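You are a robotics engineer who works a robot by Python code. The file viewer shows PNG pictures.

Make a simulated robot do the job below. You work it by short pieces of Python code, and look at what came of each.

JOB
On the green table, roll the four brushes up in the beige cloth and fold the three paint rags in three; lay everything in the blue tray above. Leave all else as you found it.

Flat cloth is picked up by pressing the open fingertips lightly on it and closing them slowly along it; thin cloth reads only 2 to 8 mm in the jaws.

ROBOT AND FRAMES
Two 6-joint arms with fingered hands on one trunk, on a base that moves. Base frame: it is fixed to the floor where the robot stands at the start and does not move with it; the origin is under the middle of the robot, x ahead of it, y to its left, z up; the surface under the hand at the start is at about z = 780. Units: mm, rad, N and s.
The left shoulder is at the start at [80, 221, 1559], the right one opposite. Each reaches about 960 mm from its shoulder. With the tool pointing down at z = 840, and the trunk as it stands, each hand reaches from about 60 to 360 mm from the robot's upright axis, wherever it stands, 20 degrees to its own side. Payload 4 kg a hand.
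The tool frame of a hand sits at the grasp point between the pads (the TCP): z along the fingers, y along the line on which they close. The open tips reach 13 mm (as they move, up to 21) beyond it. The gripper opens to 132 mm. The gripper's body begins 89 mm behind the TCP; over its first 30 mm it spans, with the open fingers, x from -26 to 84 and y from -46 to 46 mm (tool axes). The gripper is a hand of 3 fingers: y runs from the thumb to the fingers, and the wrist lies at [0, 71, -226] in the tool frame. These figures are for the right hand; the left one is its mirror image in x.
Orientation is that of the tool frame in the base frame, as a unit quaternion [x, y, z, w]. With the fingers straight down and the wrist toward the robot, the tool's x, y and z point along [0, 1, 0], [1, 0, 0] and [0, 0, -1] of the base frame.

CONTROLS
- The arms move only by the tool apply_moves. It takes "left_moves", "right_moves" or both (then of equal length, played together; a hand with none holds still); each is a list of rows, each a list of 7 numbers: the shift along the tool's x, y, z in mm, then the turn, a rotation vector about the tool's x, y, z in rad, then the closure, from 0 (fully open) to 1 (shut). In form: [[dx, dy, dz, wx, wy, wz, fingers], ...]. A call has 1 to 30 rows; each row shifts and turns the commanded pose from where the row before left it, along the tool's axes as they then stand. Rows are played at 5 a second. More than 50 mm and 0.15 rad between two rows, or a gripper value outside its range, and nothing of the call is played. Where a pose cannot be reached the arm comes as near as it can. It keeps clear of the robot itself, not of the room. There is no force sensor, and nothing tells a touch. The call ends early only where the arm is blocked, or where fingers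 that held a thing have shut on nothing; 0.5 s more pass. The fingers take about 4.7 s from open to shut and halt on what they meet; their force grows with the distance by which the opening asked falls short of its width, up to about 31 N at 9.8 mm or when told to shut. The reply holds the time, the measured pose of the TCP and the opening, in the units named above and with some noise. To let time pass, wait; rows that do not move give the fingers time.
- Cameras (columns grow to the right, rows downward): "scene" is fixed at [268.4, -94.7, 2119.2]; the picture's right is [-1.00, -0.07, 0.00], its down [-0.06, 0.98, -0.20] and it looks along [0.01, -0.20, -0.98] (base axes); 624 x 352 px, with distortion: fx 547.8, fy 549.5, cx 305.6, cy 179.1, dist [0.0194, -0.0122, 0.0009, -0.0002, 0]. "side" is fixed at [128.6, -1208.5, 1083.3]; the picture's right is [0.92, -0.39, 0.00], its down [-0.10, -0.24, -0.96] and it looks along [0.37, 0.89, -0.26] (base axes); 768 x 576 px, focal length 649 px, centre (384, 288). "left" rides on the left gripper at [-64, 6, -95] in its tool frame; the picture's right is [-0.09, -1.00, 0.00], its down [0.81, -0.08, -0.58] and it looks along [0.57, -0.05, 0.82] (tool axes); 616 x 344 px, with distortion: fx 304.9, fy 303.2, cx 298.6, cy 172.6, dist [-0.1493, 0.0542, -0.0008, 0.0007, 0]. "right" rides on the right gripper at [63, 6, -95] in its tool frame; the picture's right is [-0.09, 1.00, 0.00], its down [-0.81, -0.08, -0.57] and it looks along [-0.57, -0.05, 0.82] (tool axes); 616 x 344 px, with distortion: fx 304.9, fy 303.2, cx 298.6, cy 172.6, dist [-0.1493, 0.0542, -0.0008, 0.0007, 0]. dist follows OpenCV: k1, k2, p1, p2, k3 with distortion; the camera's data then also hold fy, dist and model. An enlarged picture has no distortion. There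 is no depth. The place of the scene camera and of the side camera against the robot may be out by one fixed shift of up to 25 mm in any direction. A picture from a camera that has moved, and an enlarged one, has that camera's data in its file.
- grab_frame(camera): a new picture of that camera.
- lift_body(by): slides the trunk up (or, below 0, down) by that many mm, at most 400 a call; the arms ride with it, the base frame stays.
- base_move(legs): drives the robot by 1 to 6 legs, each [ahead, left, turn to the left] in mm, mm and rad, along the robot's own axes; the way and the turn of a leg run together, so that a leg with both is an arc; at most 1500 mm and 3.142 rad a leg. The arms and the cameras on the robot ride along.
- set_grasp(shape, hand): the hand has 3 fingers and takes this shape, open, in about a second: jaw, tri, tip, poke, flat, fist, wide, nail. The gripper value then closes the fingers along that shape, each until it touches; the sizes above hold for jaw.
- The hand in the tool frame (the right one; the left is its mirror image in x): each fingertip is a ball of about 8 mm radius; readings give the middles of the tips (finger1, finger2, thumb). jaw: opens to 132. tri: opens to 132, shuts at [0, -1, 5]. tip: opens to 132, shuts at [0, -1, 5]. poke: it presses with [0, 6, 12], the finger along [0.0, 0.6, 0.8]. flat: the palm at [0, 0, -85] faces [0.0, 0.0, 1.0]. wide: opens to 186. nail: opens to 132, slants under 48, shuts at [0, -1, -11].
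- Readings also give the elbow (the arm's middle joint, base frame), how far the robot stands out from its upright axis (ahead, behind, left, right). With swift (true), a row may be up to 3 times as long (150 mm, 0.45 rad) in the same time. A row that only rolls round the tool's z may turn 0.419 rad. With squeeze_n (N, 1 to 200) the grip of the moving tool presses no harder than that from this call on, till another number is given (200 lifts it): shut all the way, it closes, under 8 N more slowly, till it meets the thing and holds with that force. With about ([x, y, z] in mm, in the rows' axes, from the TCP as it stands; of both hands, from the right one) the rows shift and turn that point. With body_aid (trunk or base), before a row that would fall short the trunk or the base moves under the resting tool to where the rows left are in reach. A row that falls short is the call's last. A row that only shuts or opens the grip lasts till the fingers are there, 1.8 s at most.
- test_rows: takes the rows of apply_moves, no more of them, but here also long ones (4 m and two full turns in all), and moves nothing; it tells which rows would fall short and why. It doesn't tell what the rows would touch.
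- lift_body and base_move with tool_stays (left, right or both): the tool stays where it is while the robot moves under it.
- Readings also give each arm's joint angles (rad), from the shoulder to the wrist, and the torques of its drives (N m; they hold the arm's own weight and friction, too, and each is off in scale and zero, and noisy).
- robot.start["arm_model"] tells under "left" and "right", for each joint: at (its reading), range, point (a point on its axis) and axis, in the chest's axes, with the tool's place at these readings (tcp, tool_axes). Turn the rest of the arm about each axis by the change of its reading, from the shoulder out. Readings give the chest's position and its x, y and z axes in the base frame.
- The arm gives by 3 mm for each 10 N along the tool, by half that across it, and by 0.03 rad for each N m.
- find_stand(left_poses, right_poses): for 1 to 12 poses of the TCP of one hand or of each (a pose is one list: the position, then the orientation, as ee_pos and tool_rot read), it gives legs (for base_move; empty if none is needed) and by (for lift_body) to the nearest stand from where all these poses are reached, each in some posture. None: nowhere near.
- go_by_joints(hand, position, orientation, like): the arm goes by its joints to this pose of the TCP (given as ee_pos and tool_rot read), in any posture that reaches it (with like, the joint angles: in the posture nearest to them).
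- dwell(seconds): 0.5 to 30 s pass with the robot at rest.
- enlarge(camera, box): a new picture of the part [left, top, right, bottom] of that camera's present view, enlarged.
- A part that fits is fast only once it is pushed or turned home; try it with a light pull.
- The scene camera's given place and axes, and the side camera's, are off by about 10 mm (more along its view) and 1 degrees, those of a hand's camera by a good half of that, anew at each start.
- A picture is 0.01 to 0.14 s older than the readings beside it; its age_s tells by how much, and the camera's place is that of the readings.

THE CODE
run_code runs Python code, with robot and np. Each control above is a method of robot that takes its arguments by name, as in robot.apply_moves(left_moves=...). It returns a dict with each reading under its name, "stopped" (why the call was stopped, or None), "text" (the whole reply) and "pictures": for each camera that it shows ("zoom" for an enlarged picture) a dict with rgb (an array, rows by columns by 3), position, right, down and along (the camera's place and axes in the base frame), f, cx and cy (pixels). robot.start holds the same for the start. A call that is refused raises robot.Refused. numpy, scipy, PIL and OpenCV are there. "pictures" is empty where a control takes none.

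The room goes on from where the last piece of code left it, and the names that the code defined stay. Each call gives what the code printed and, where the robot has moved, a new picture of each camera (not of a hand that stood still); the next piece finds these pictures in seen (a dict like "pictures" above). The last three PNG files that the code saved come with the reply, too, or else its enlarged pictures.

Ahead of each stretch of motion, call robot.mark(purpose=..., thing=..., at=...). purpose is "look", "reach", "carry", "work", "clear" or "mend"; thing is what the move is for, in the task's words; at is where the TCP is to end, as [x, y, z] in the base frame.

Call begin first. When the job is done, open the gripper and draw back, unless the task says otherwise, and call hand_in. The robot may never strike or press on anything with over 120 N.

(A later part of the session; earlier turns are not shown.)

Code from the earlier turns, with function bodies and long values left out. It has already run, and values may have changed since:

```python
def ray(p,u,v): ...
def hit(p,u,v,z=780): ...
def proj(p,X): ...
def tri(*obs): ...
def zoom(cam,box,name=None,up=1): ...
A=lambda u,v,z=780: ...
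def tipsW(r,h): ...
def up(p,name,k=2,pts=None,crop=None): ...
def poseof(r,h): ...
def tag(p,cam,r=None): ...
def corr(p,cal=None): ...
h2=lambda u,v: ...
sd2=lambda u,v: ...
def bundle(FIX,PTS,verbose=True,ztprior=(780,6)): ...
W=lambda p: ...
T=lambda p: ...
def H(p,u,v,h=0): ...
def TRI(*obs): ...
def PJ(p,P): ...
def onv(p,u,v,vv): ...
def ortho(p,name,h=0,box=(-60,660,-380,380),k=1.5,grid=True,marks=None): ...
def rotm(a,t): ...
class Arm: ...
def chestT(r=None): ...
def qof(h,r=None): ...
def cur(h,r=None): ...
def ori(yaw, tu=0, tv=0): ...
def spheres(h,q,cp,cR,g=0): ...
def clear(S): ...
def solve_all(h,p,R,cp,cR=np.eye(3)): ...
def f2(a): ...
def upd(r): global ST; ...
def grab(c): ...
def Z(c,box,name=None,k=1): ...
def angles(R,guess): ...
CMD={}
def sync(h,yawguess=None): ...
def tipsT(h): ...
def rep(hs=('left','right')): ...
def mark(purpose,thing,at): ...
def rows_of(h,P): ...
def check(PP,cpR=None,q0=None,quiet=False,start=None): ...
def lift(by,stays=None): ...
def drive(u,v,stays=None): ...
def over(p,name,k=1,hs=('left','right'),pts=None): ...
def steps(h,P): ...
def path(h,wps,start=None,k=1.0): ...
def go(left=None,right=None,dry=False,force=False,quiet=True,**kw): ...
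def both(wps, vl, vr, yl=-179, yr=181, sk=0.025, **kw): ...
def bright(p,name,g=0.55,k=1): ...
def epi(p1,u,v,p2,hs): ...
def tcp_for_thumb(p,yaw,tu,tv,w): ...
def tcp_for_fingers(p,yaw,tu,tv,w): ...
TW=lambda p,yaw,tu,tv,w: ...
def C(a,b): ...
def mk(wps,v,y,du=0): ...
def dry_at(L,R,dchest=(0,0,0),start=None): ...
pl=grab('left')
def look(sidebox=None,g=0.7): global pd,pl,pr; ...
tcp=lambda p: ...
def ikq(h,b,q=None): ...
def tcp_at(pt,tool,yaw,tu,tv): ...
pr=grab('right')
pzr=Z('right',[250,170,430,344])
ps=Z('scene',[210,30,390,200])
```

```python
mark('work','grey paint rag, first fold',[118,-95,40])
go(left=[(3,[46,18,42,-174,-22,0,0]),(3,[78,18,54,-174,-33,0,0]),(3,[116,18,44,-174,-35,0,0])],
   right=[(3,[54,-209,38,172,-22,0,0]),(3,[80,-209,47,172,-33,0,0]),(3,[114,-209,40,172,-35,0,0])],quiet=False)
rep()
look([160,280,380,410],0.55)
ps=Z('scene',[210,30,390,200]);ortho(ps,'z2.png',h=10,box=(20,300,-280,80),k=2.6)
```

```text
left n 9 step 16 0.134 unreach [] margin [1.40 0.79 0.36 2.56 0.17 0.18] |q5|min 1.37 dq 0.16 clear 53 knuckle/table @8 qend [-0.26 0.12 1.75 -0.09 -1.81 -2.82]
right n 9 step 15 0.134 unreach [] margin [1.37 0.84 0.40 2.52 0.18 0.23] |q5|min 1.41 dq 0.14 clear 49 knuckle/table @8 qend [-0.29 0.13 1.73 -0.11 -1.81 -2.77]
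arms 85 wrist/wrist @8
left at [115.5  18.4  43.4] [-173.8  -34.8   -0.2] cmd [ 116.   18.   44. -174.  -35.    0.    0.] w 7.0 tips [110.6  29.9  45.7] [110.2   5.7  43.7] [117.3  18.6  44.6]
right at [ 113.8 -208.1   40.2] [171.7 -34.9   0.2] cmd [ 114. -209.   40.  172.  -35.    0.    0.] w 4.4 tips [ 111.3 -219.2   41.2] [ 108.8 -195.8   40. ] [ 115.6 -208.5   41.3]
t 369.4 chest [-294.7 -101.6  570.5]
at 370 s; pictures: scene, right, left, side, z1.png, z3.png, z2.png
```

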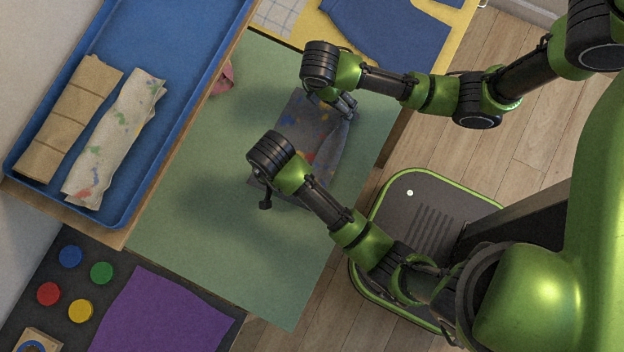

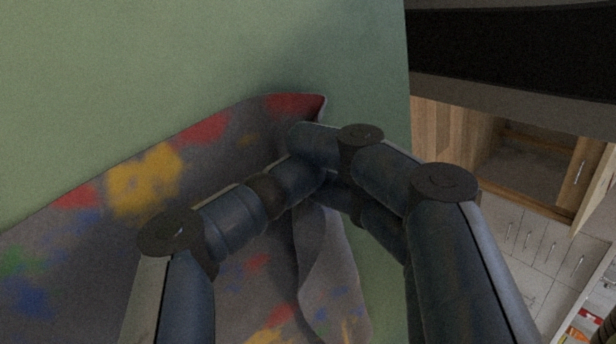

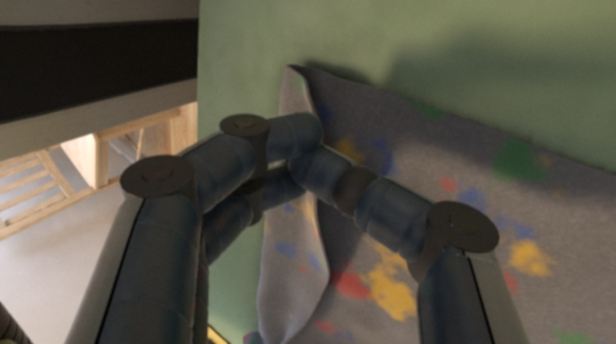

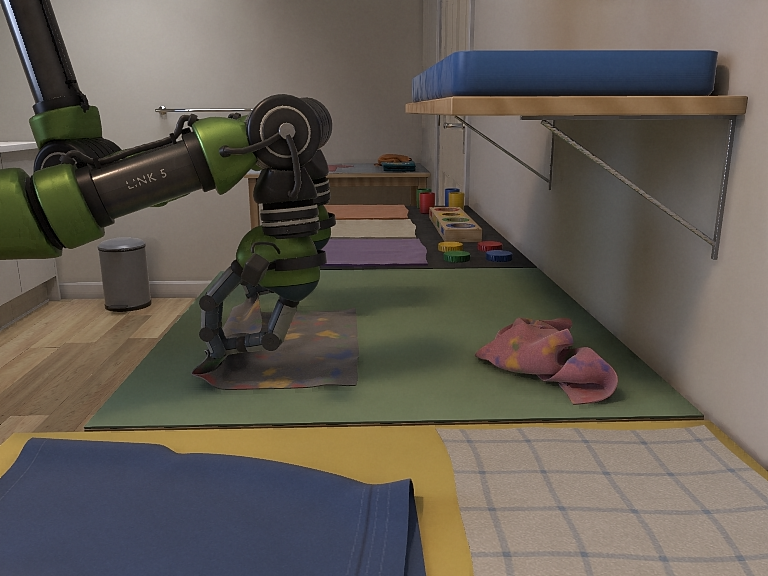

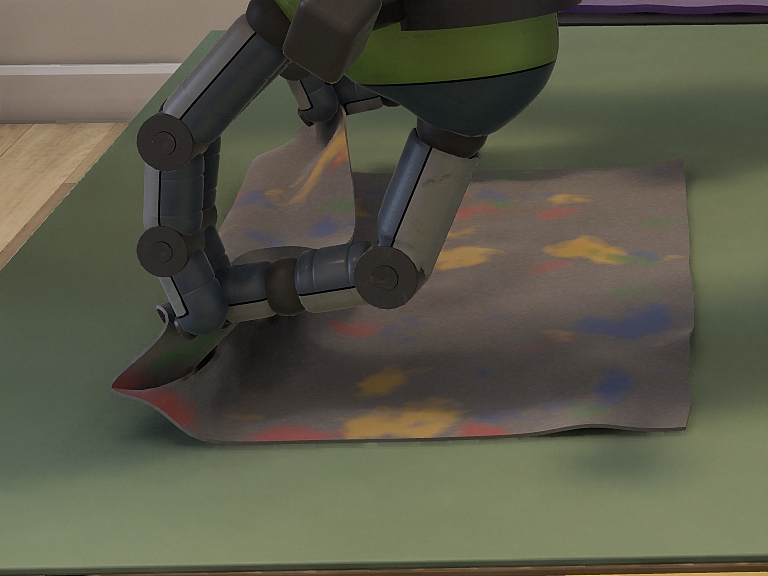

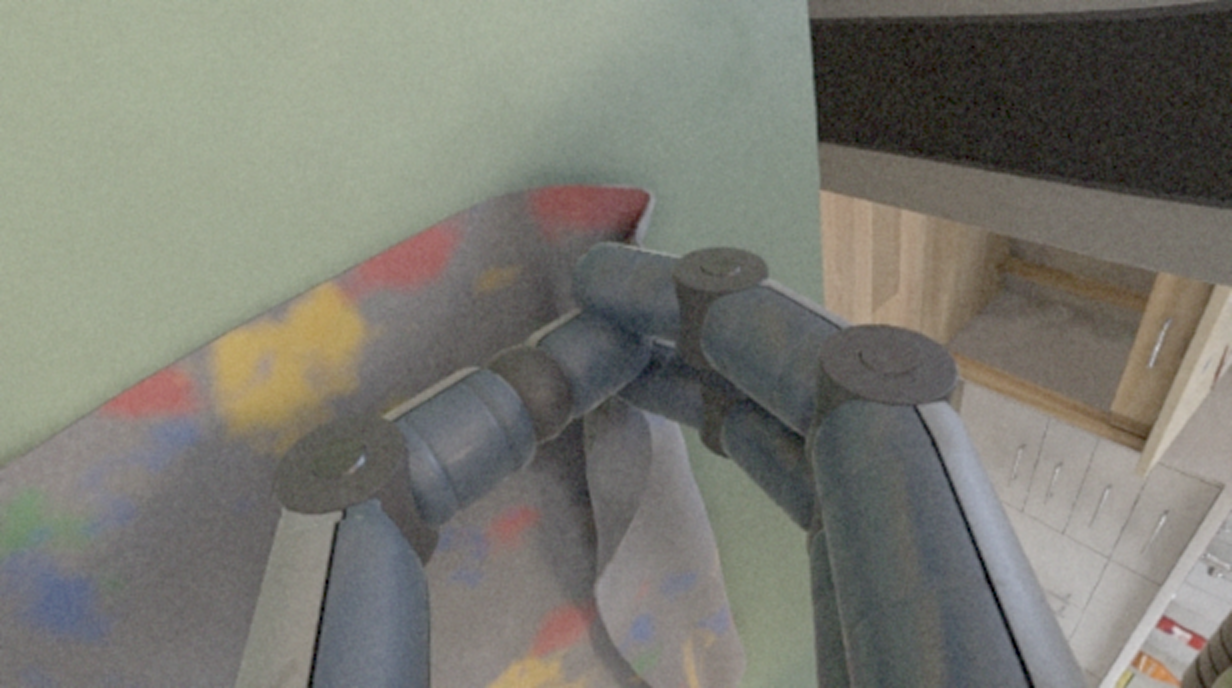

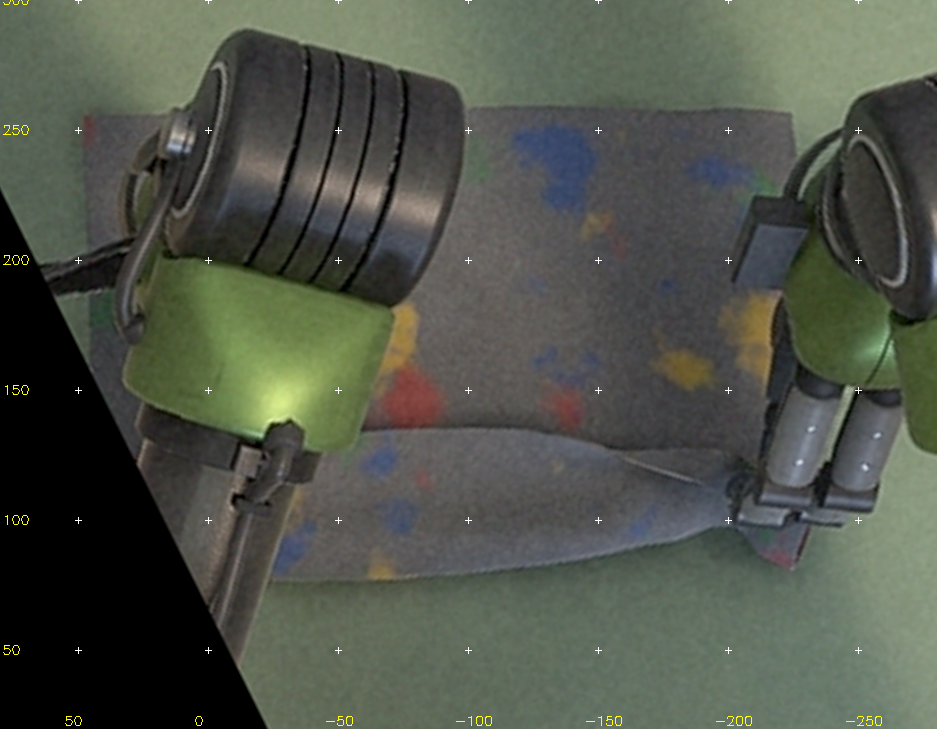

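```python
rep()
print(CMD)
import inspect
look([160,280,380,410],1.0)
```

```text
left at [115.5  18.4  43.4] [-173.8  -34.8   -0.2] cmd [ 116.   18.   44. -174.  -35.    0.    0.] w 7.0 tips [110.6  29.9  45.7] [110.2   5.7  43.7] [117.3  18.6  44.6]
right at [ 113.8 -208.1   40.2] [171.7 -34.9   0.2] cmd [ 114. -209.   40.  172.  -35.    0.    0.] w 4.4 tips [ 111.3 -219.2   41.2] [ 108.8 -195.8   40. ] [ 115.6 -208.5   41.3]
t 369.4 chest [-294.7 -101.6  570.5]
{'left': array([ 116.,   18.,   44., -174.,  -35.,    0.,    0.]), 'right': array([ 114., -209.,   40.,  172.,  -35.,    0.,    0.])}
at 370 s; pictures: z1.png, z2.png, z3.png
```

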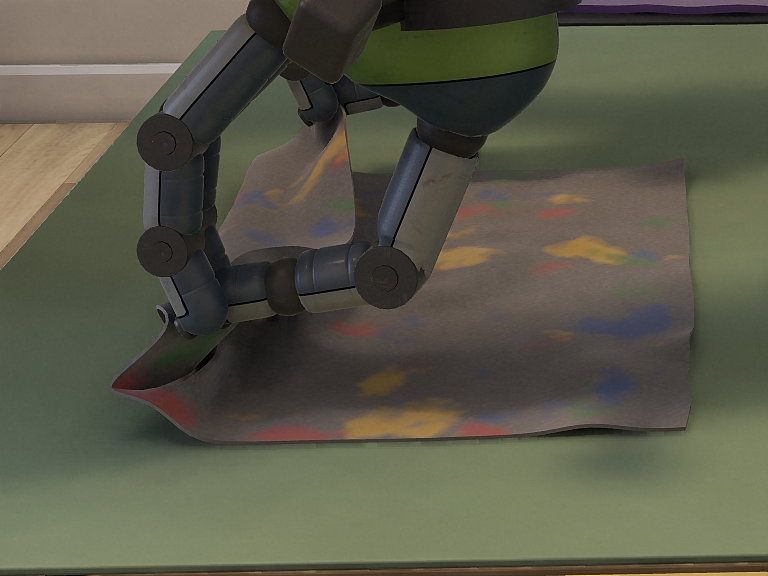

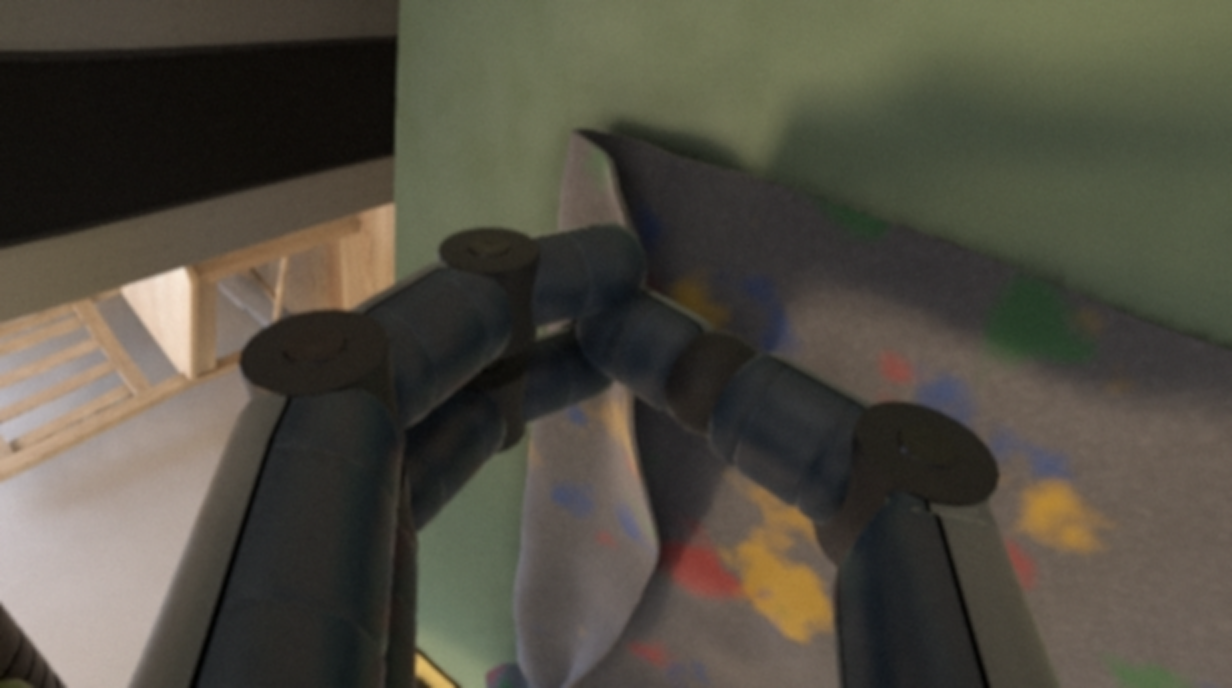

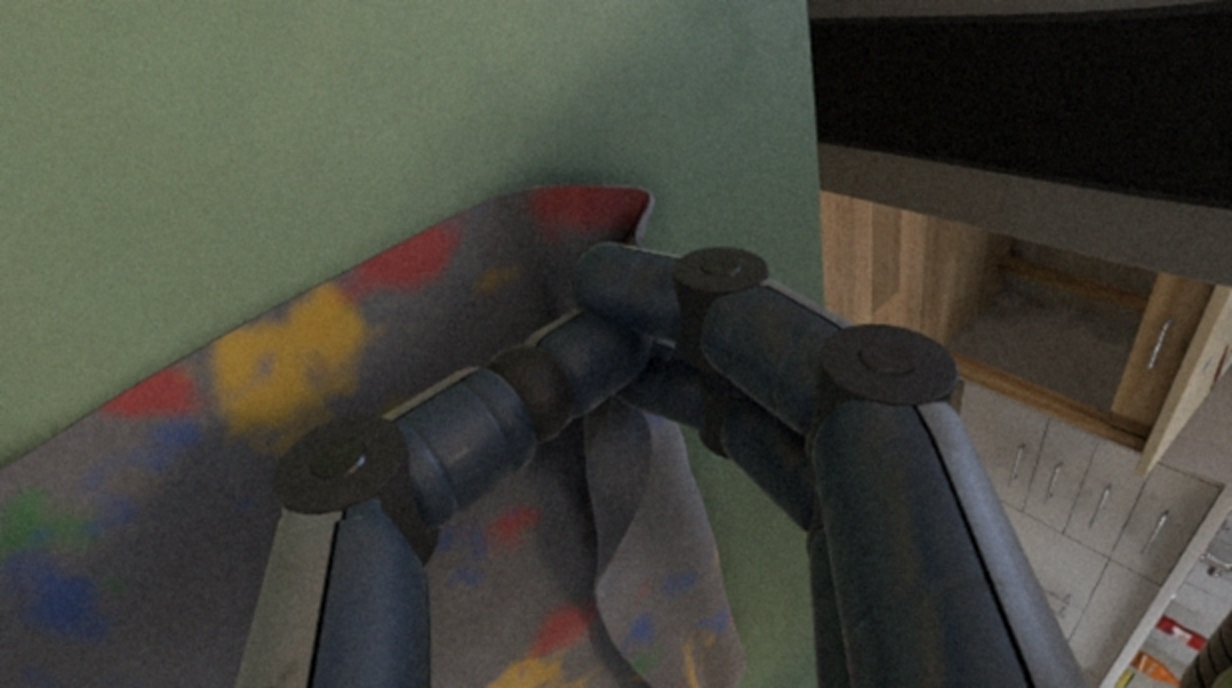

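```python
mark('work','grey paint rag: first fold',[156,18,28])
go(left=[(4,[140,18,38,-174,-35,0,0]),(4,[157,18,29,-174,-35,0,0])],right=[(4,[134,-209,36,172,-35,0,0]),(4,[149,-209,28,172,-35,0,0])])
rep()
look([160,280,380,410],0.9)
```

```text
left at [156.3  18.8  28.6] [-173.7  -34.8   -0.2] cmd [ 157.   18.   29. -174.  -35.    0.    0.] w 7.0 tips [151.3  30.3  30.9] [150.9   6.   28.9] [158.   19.   29.8]
right at [ 148.4 -208.7   27.9] [171.6 -35.1   0.2] cmd [ 149. -209.   28.  172.  -35.    0.    0.] w 4.4 tips [ 145.9 -219.8   28.9] [ 143.3 -196.4   27.7] [ 150.1 -209.1   29. ]
t 371.6 chest [-294.1 -101.6  570.5]
at 372 s; pictures: scene, right, left, side, z1.png, z2.png, z3.png
```

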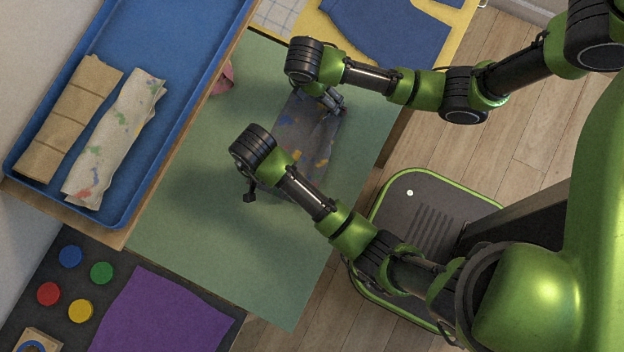

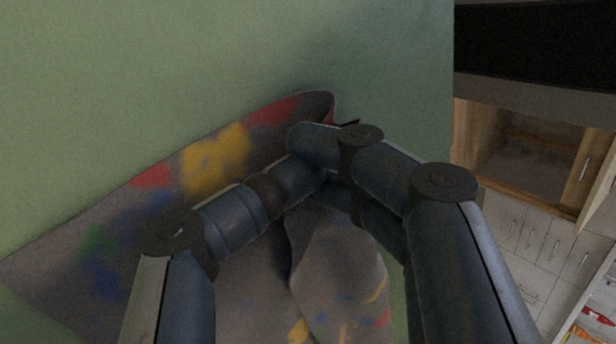

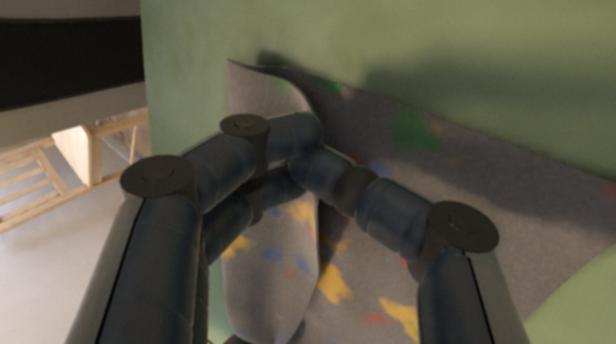

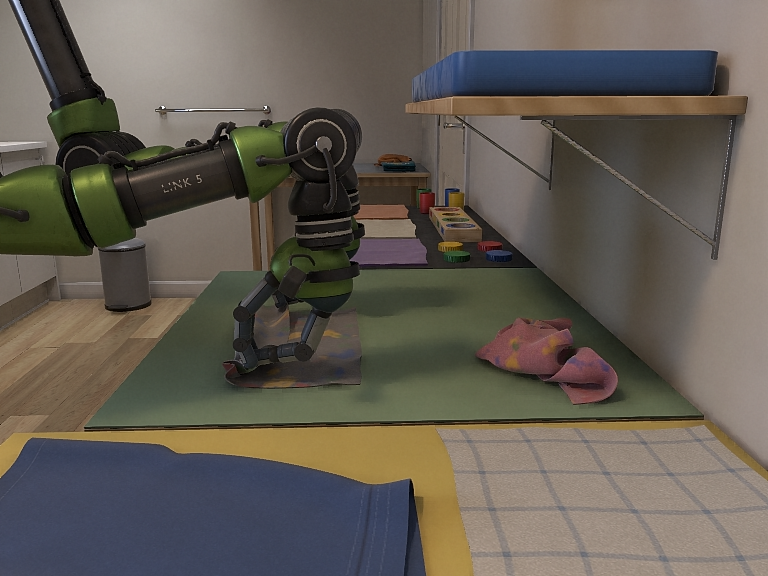

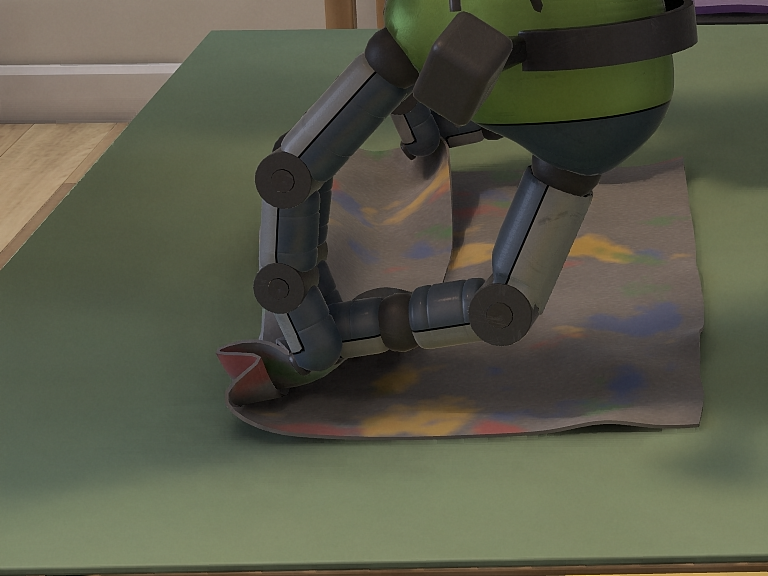

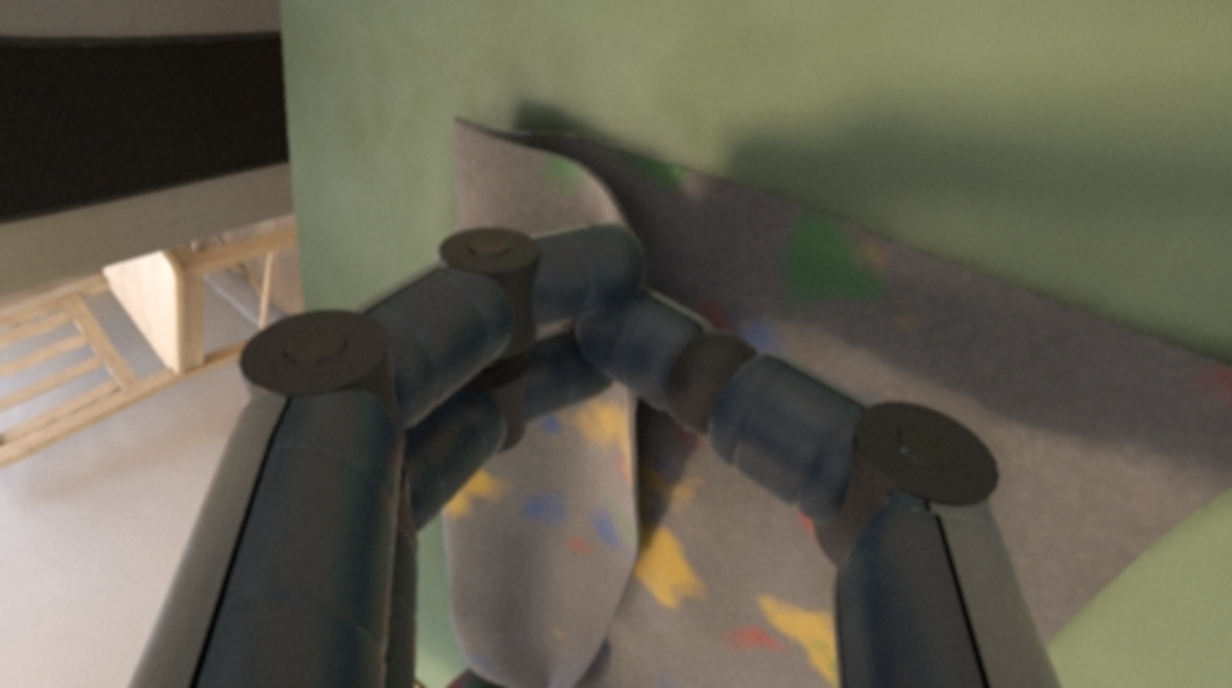

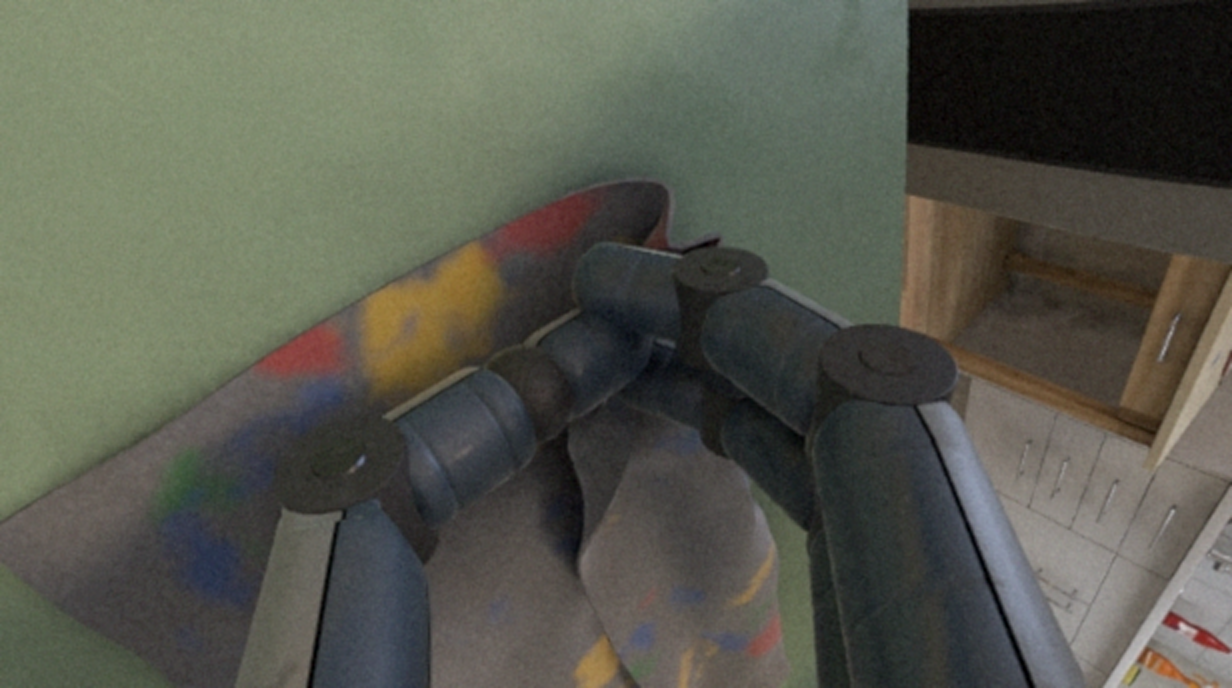

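```python
ps=Z('scene',[240,60,380,200])
ortho(ps,'z1.png',h=5,box=(20,320,-280,100),k=2)
pd=Z('side',[205,330,305,405],'z2.png',1)
ortho(pr,'z3.png',h=4,box=(20,320,-280,100),k=2)
print(H(pl,456/2,118/2,12),H(pl,1231/2,365/2,3),H(pr,0,525/2,3))
```

```text
[93.3 37.3 12. ] [246.4  48.6   3. ] [ 258.5 -225.6    3. ]
at 372 s; pictures: z1.png, z2.png, z3.png
```

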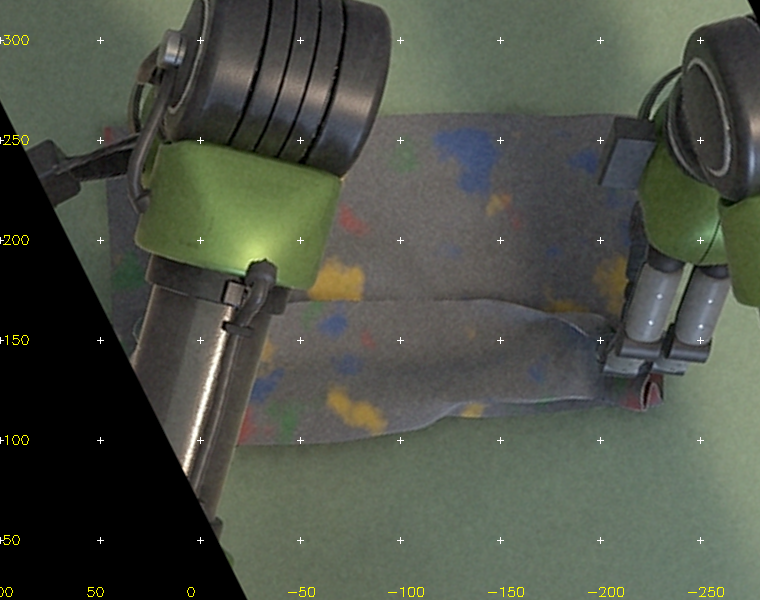

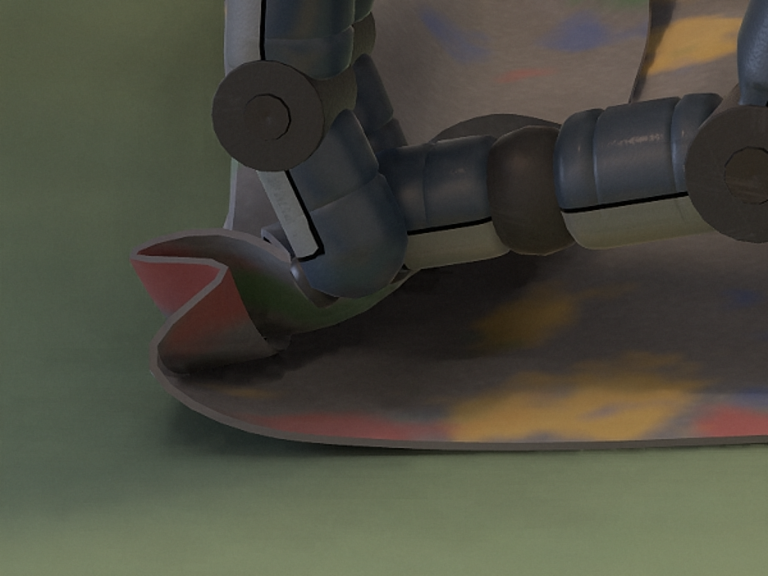

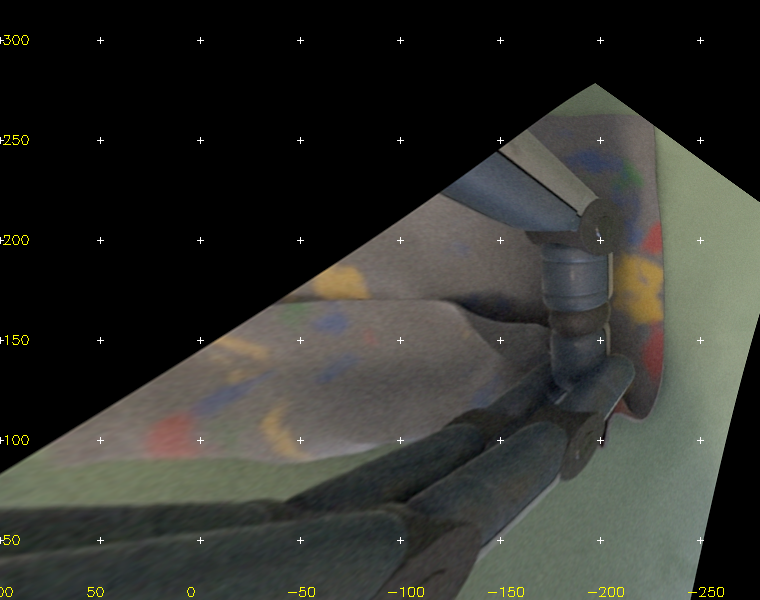

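```python
mark('clear','grey paint rag: let go of first flap',[235,18,70])
L=[(4,[162,29,-20,17]),(4,[177,27,-7,39]),(3,[190,28,-2,56]),(3,[203,50,0,58]),(3,[228,72,0,50])]
R=[(4,[149,28,-20,17]),(4,[162,27,-7,39]),(3,[174,28,-2,56]),(3,[190,52,0,58]),(3,[222,72,0,50])]
go(left=mk(L,18,-174),right=mk(R,-209,173))
rep()
ps=Z('scene',[240,60,380,200])
ortho(ps,'z1.png',h=5,box=(20,320,-280,100),k=2)
pd=Z('side',[180,290,400,410],'z2.png',1)
```

```text
left at [227.4  18.8  72. ] [-173.8   -0.2    0.1] cmd [ 228.   18.   72. -174.    0.    0.   50.] w 50.0 tips [193.4  27.4  67.2] [195.7   3.6  66.4] [260.7  22.6  67.9]
right at [ 221.4 -209.1   71.6] [172.8  -0.2  -0.1] cmd [ 222. -209.   72.  173.    0.    0.   50.] w 50.4 tips [ 187.4 -216.7   66.3] [ 190.4 -193.3   66.7] [ 254.6 -213.4   67.9]
t 375.6 chest [-294.7 -101.6  570.5]
at 376 s; pictures: scene, right, left, side, z1.png, z2.png
```

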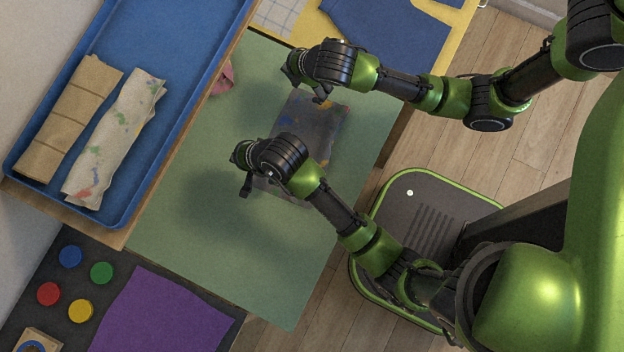

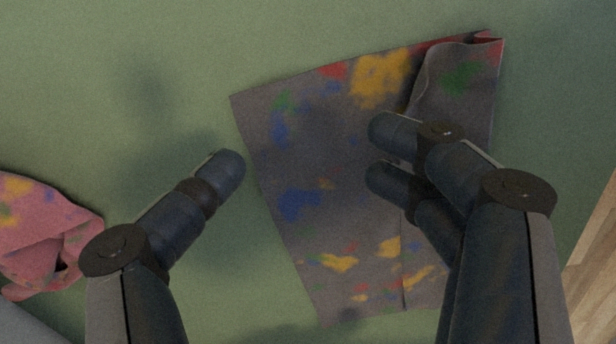

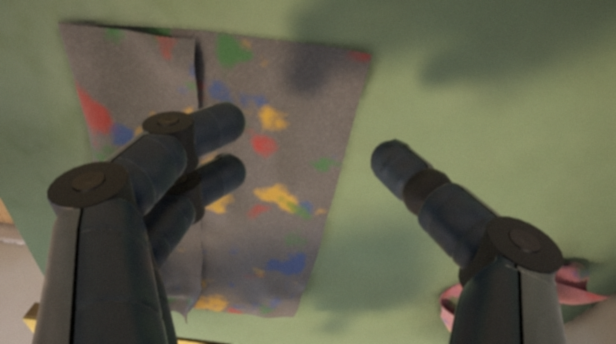

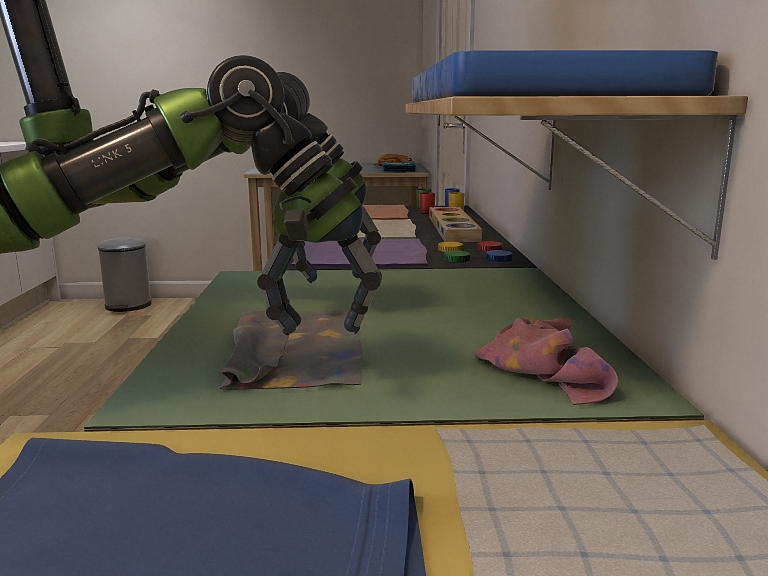

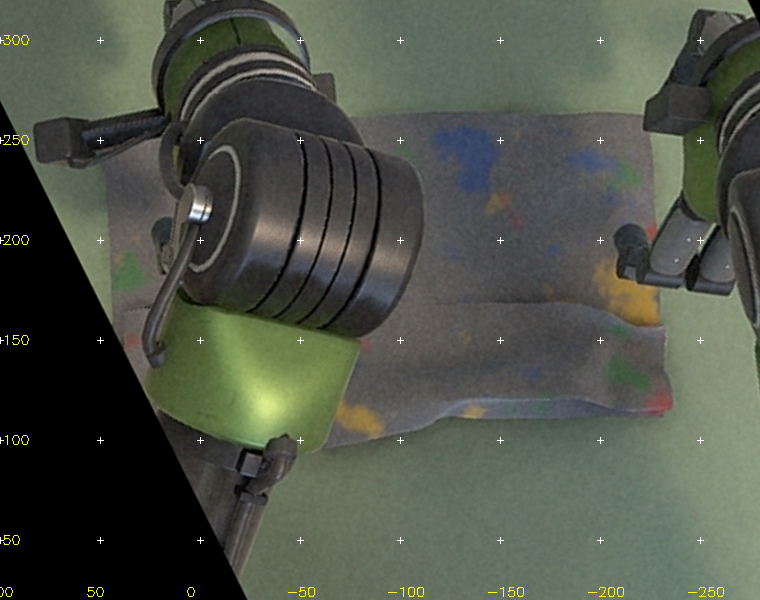

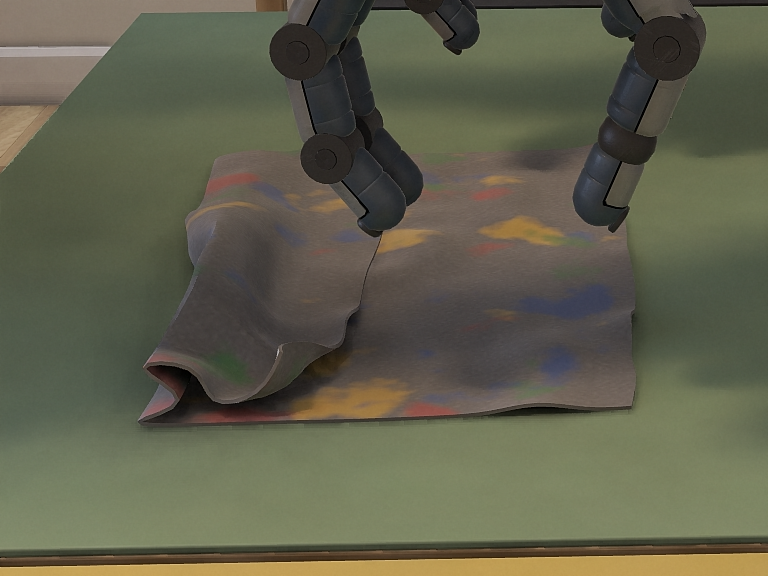

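```python
pz=Z('right',[380,15,520,125],'z1.png',1)
pd=Z('side',[205,335,305,405],'z2.png',1)
pl=grab('left');pr=grab('right')
ortho(pl,'z3.png',h=7,box=(20,320,-280,100),k=2)
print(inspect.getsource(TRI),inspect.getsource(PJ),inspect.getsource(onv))
print(pz['rgb'].shape,pd['rgb'].shape)
```

```text
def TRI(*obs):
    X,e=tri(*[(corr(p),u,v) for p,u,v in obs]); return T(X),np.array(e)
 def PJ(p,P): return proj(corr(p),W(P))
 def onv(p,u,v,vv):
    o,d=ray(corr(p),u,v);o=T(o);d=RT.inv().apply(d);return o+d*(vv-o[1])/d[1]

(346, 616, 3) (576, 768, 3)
at 376 s; pictures: z1.png, z2.png, z3.png
```

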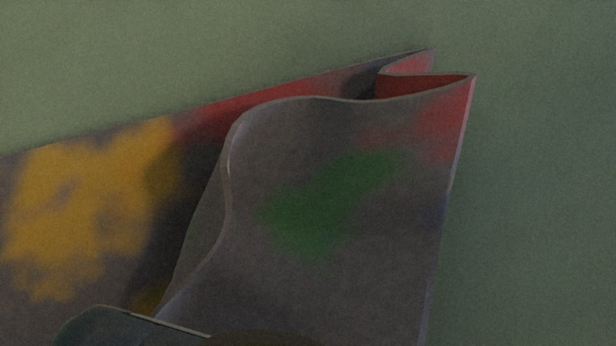

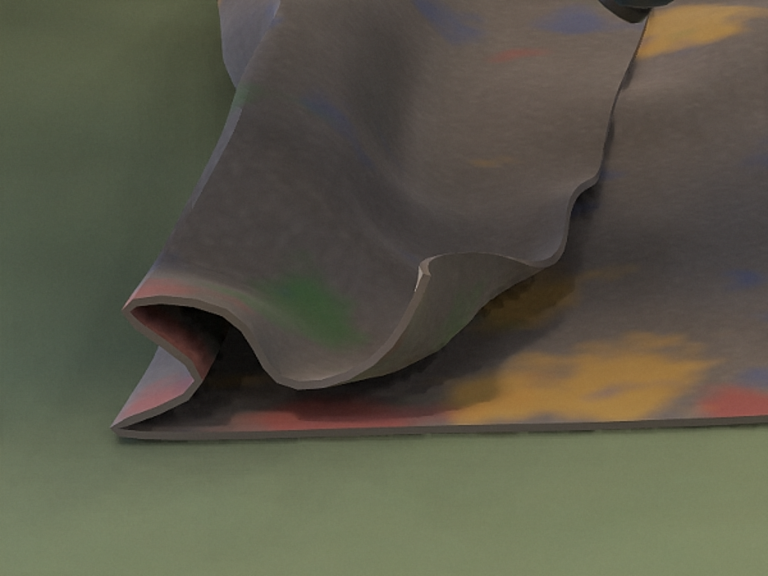

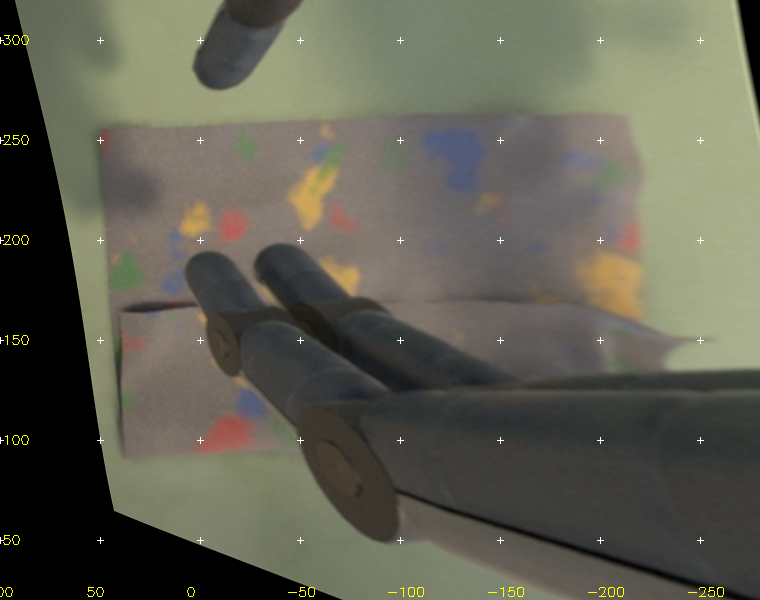

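```python
print('corner',TRI((pz,230,160),(pd,425,262)))
print('topfold',TRI((pz,475,75),(pd,125,307)))
print('inner',TRI((pz,378,72),(pd,200,385)))
print('botfold',TRI((pz,433,48),(pd,112,430)))
print('trough',TRI((pz,315,97),(pd,305,386)))
print('edge',TRI((pz,160,310),(pd,553,262)))
for q in [(425,262),(400,330),(350,375),(305,386),(240,322),(125,307),(200,385),(112,430)]: print(q,onv(pd,*q,-228))
```

```text
corner (array([ 155.9, -227.4,   25.4]), array([0.5, 0.5]))
topfold (array([ 114.8, -230.7,   20.9]), array([0.4, 0.4]))
inner (array([ 124.6, -231.5,    9.3]), array([0.4, 0.4]))
botfold (array([ 111.9, -231.7,    2.8]), array([0.4, 0.4]))
trough (array([ 137. , -229.9,    8.9]), array([2.3, 2.3]))
edge (array([ 166.9, -196.2,   13. ]), array([2.8, 2.8]))
(425, 262) [ 156.4 -228.    25.5]
(400, 330) [ 152.4 -228.    15.4]
(350, 375) [ 145.1 -228.     8.7]
(305, 386) [ 138.7 -228.     7.2]
(240, 322) [ 130.3 -228.    17. ]
(125, 307) [ 114.5 -228.    19.5]
(200, 385) [ 124.1 -228.     7.6]
(112, 430) [ 111.4 -228.     1. ]
at 376 s; pictures: none, as the robot has not moved
```

```python
mark('mend','grey paint rag: pleated corner of first flap',[156,-220,20])
go(right=[(4,[172,-218,54,178,0,0,28]),(3,[157,-220,36,180,0,0,22]),(3,[157,-220,20,180,0,0,22]),(7,[155,-220,20,180,0,0,0]),(2,[155,-220,20,180,0,0,0])],squeeze_n=200)
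rep()
go(right=[(3,[146,-218,48,180,0,0,0]),(3,[124,-214,72,180,0,0,0]),(3,[98,-210,72,180,5,0,0]),(3,[73,-207,64,180,10,0,0])])
rep()
ps=Z('scene',[240,60,380,200])
ortho(ps,'z1.png',h=5,box=(20,320,-280,100),k=2)
pd=Z('side',[160,280,380,410],'z2.png',1)
```

```text
left at [227.4  18.7  72.1] [-173.8   -0.2    0.1] cmd [ 228.   18.   72. -174.    0.    0.   50.] w 50.2 tips [193.5  27.2  67.3] [195.8   3.5  66.5] [260.7  22.4  68. ]
right at [ 154.4 -219.6   19.8] [179.6  -0.1  -0.1] cmd [ 155. -220.   20.  180.    0.    0.    0.] w 7.4 tips [ 151.2 -232.    18.2] [ 147.5 -207.7   16.8] [ 157.9 -220.1   21.2]
t 380.5 chest [-295.1 -101.7  570.5]
left at [227.5  18.5  72.1] [-173.8   -0.2    0.1] cmd [ 228.   18.   72. -174.    0.    0.   50.] w 50.2 tips [193.6  27.1  67.3] [195.9   3.3  66.5] [260.8  22.2  68. ]
right at [  73.3 -206.6   64.2] [179.6   9.8   0.1] cmd [  73. -207.   64.  180.   10.    0.    0.] w 7.4 tips [  70.4 -219.    62.1] [  67.  -194.8   60.1] [  76.5 -207.1   66.2]
t 383.4 chest [-295.6 -102.   570.5]
at 383 s; pictures: scene, right, side, z1.png, z2.png
```

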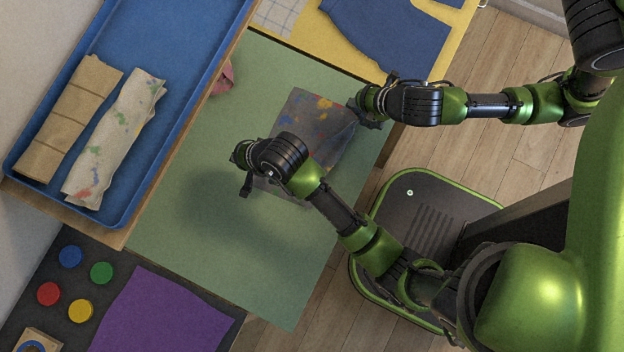

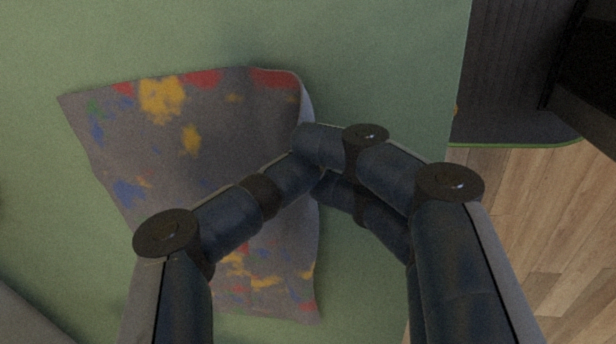

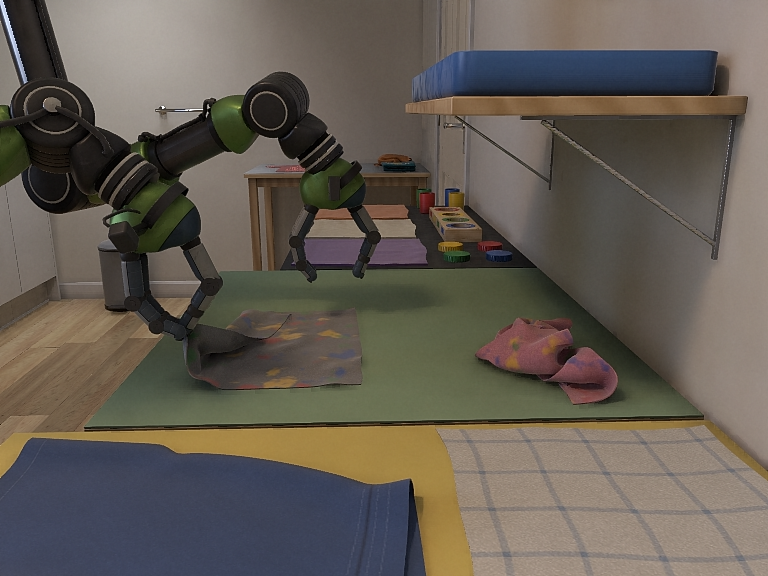

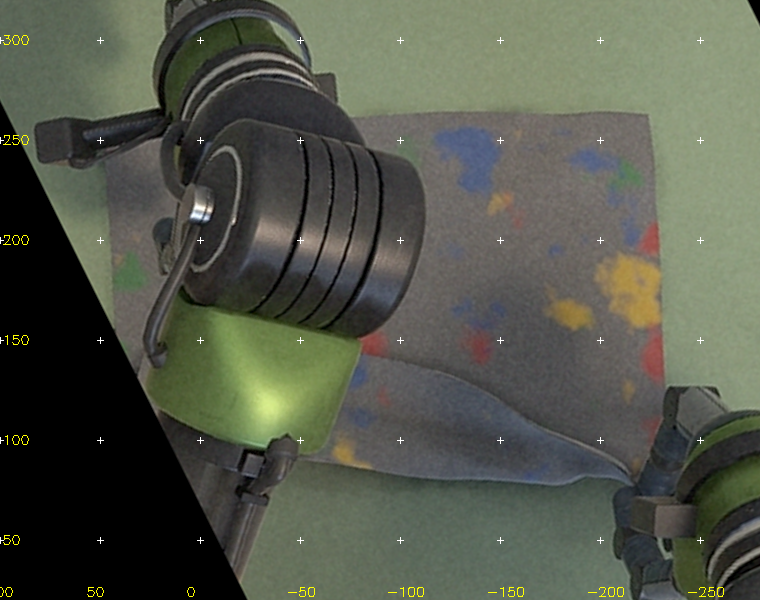

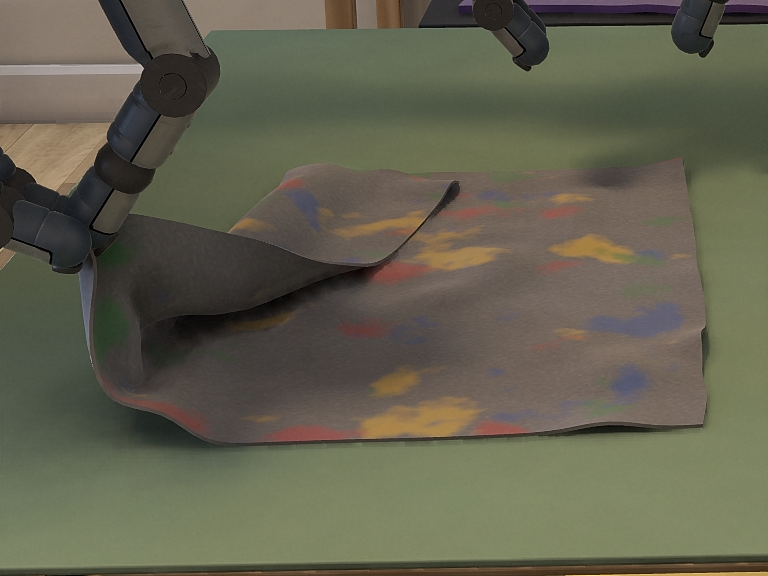

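```python
mark('mend','grey paint rag: lay first flap flat',[171,-220,25])
go(right=[(3,[100,-210,71,180,-2,0,0]),(3,[130,-215,65,178,-16,0,0]),(3,[155,-219,47,176,-26,0,0]),(3,[171,-220,25,176,-30,0,0])])
pd=Z('side',[160,280,380,410],'z3.png',1)
mark('clear','grey paint rag: let go of first flap',[240,-205,60])
R=[(4,[176,26,-18,17]),(4,[191,25,-7,39]),(3,[204,26,-2,56]),(3,[218,46,0,56]),(3,[238,60,0,40])]
Rw=mk(R,-220,176);Rw[-1][1][1]=-207;Rw[-2][1][1]=-215
go(right=Rw)
rep()
ps=Z('scene',[240,60,380,200])
ortho(ps,'z1.png',h=5,box=(20,320,-280,100),k=2)
pd=Z('side',[180,290,400,410],'z2.png',1)
```

```text
left at [227.4  18.7  72.1] [-173.8   -0.2    0.1] cmd [ 228.   18.   72. -174.    0.    0.   50.] w 50.2 tips [193.5  27.3  67.3] [195.8   3.5  66.5] [260.7  22.5  68. ]
right at [ 237.6 -207.1   59.5] [175.8  -0.3   0. ] cmd [ 238. -207.   60.  176.    0.    0.   40.] w 40.6 tips [ 210.  -217.6   54.3] [ 211.9 -193.8   55.2] [ 266.5 -210.1   55.5]
t 390.2 chest [-294.7 -101.6  570.5]
at 390 s; pictures: scene, right, side, z3.png, z1.png, z2.png
```

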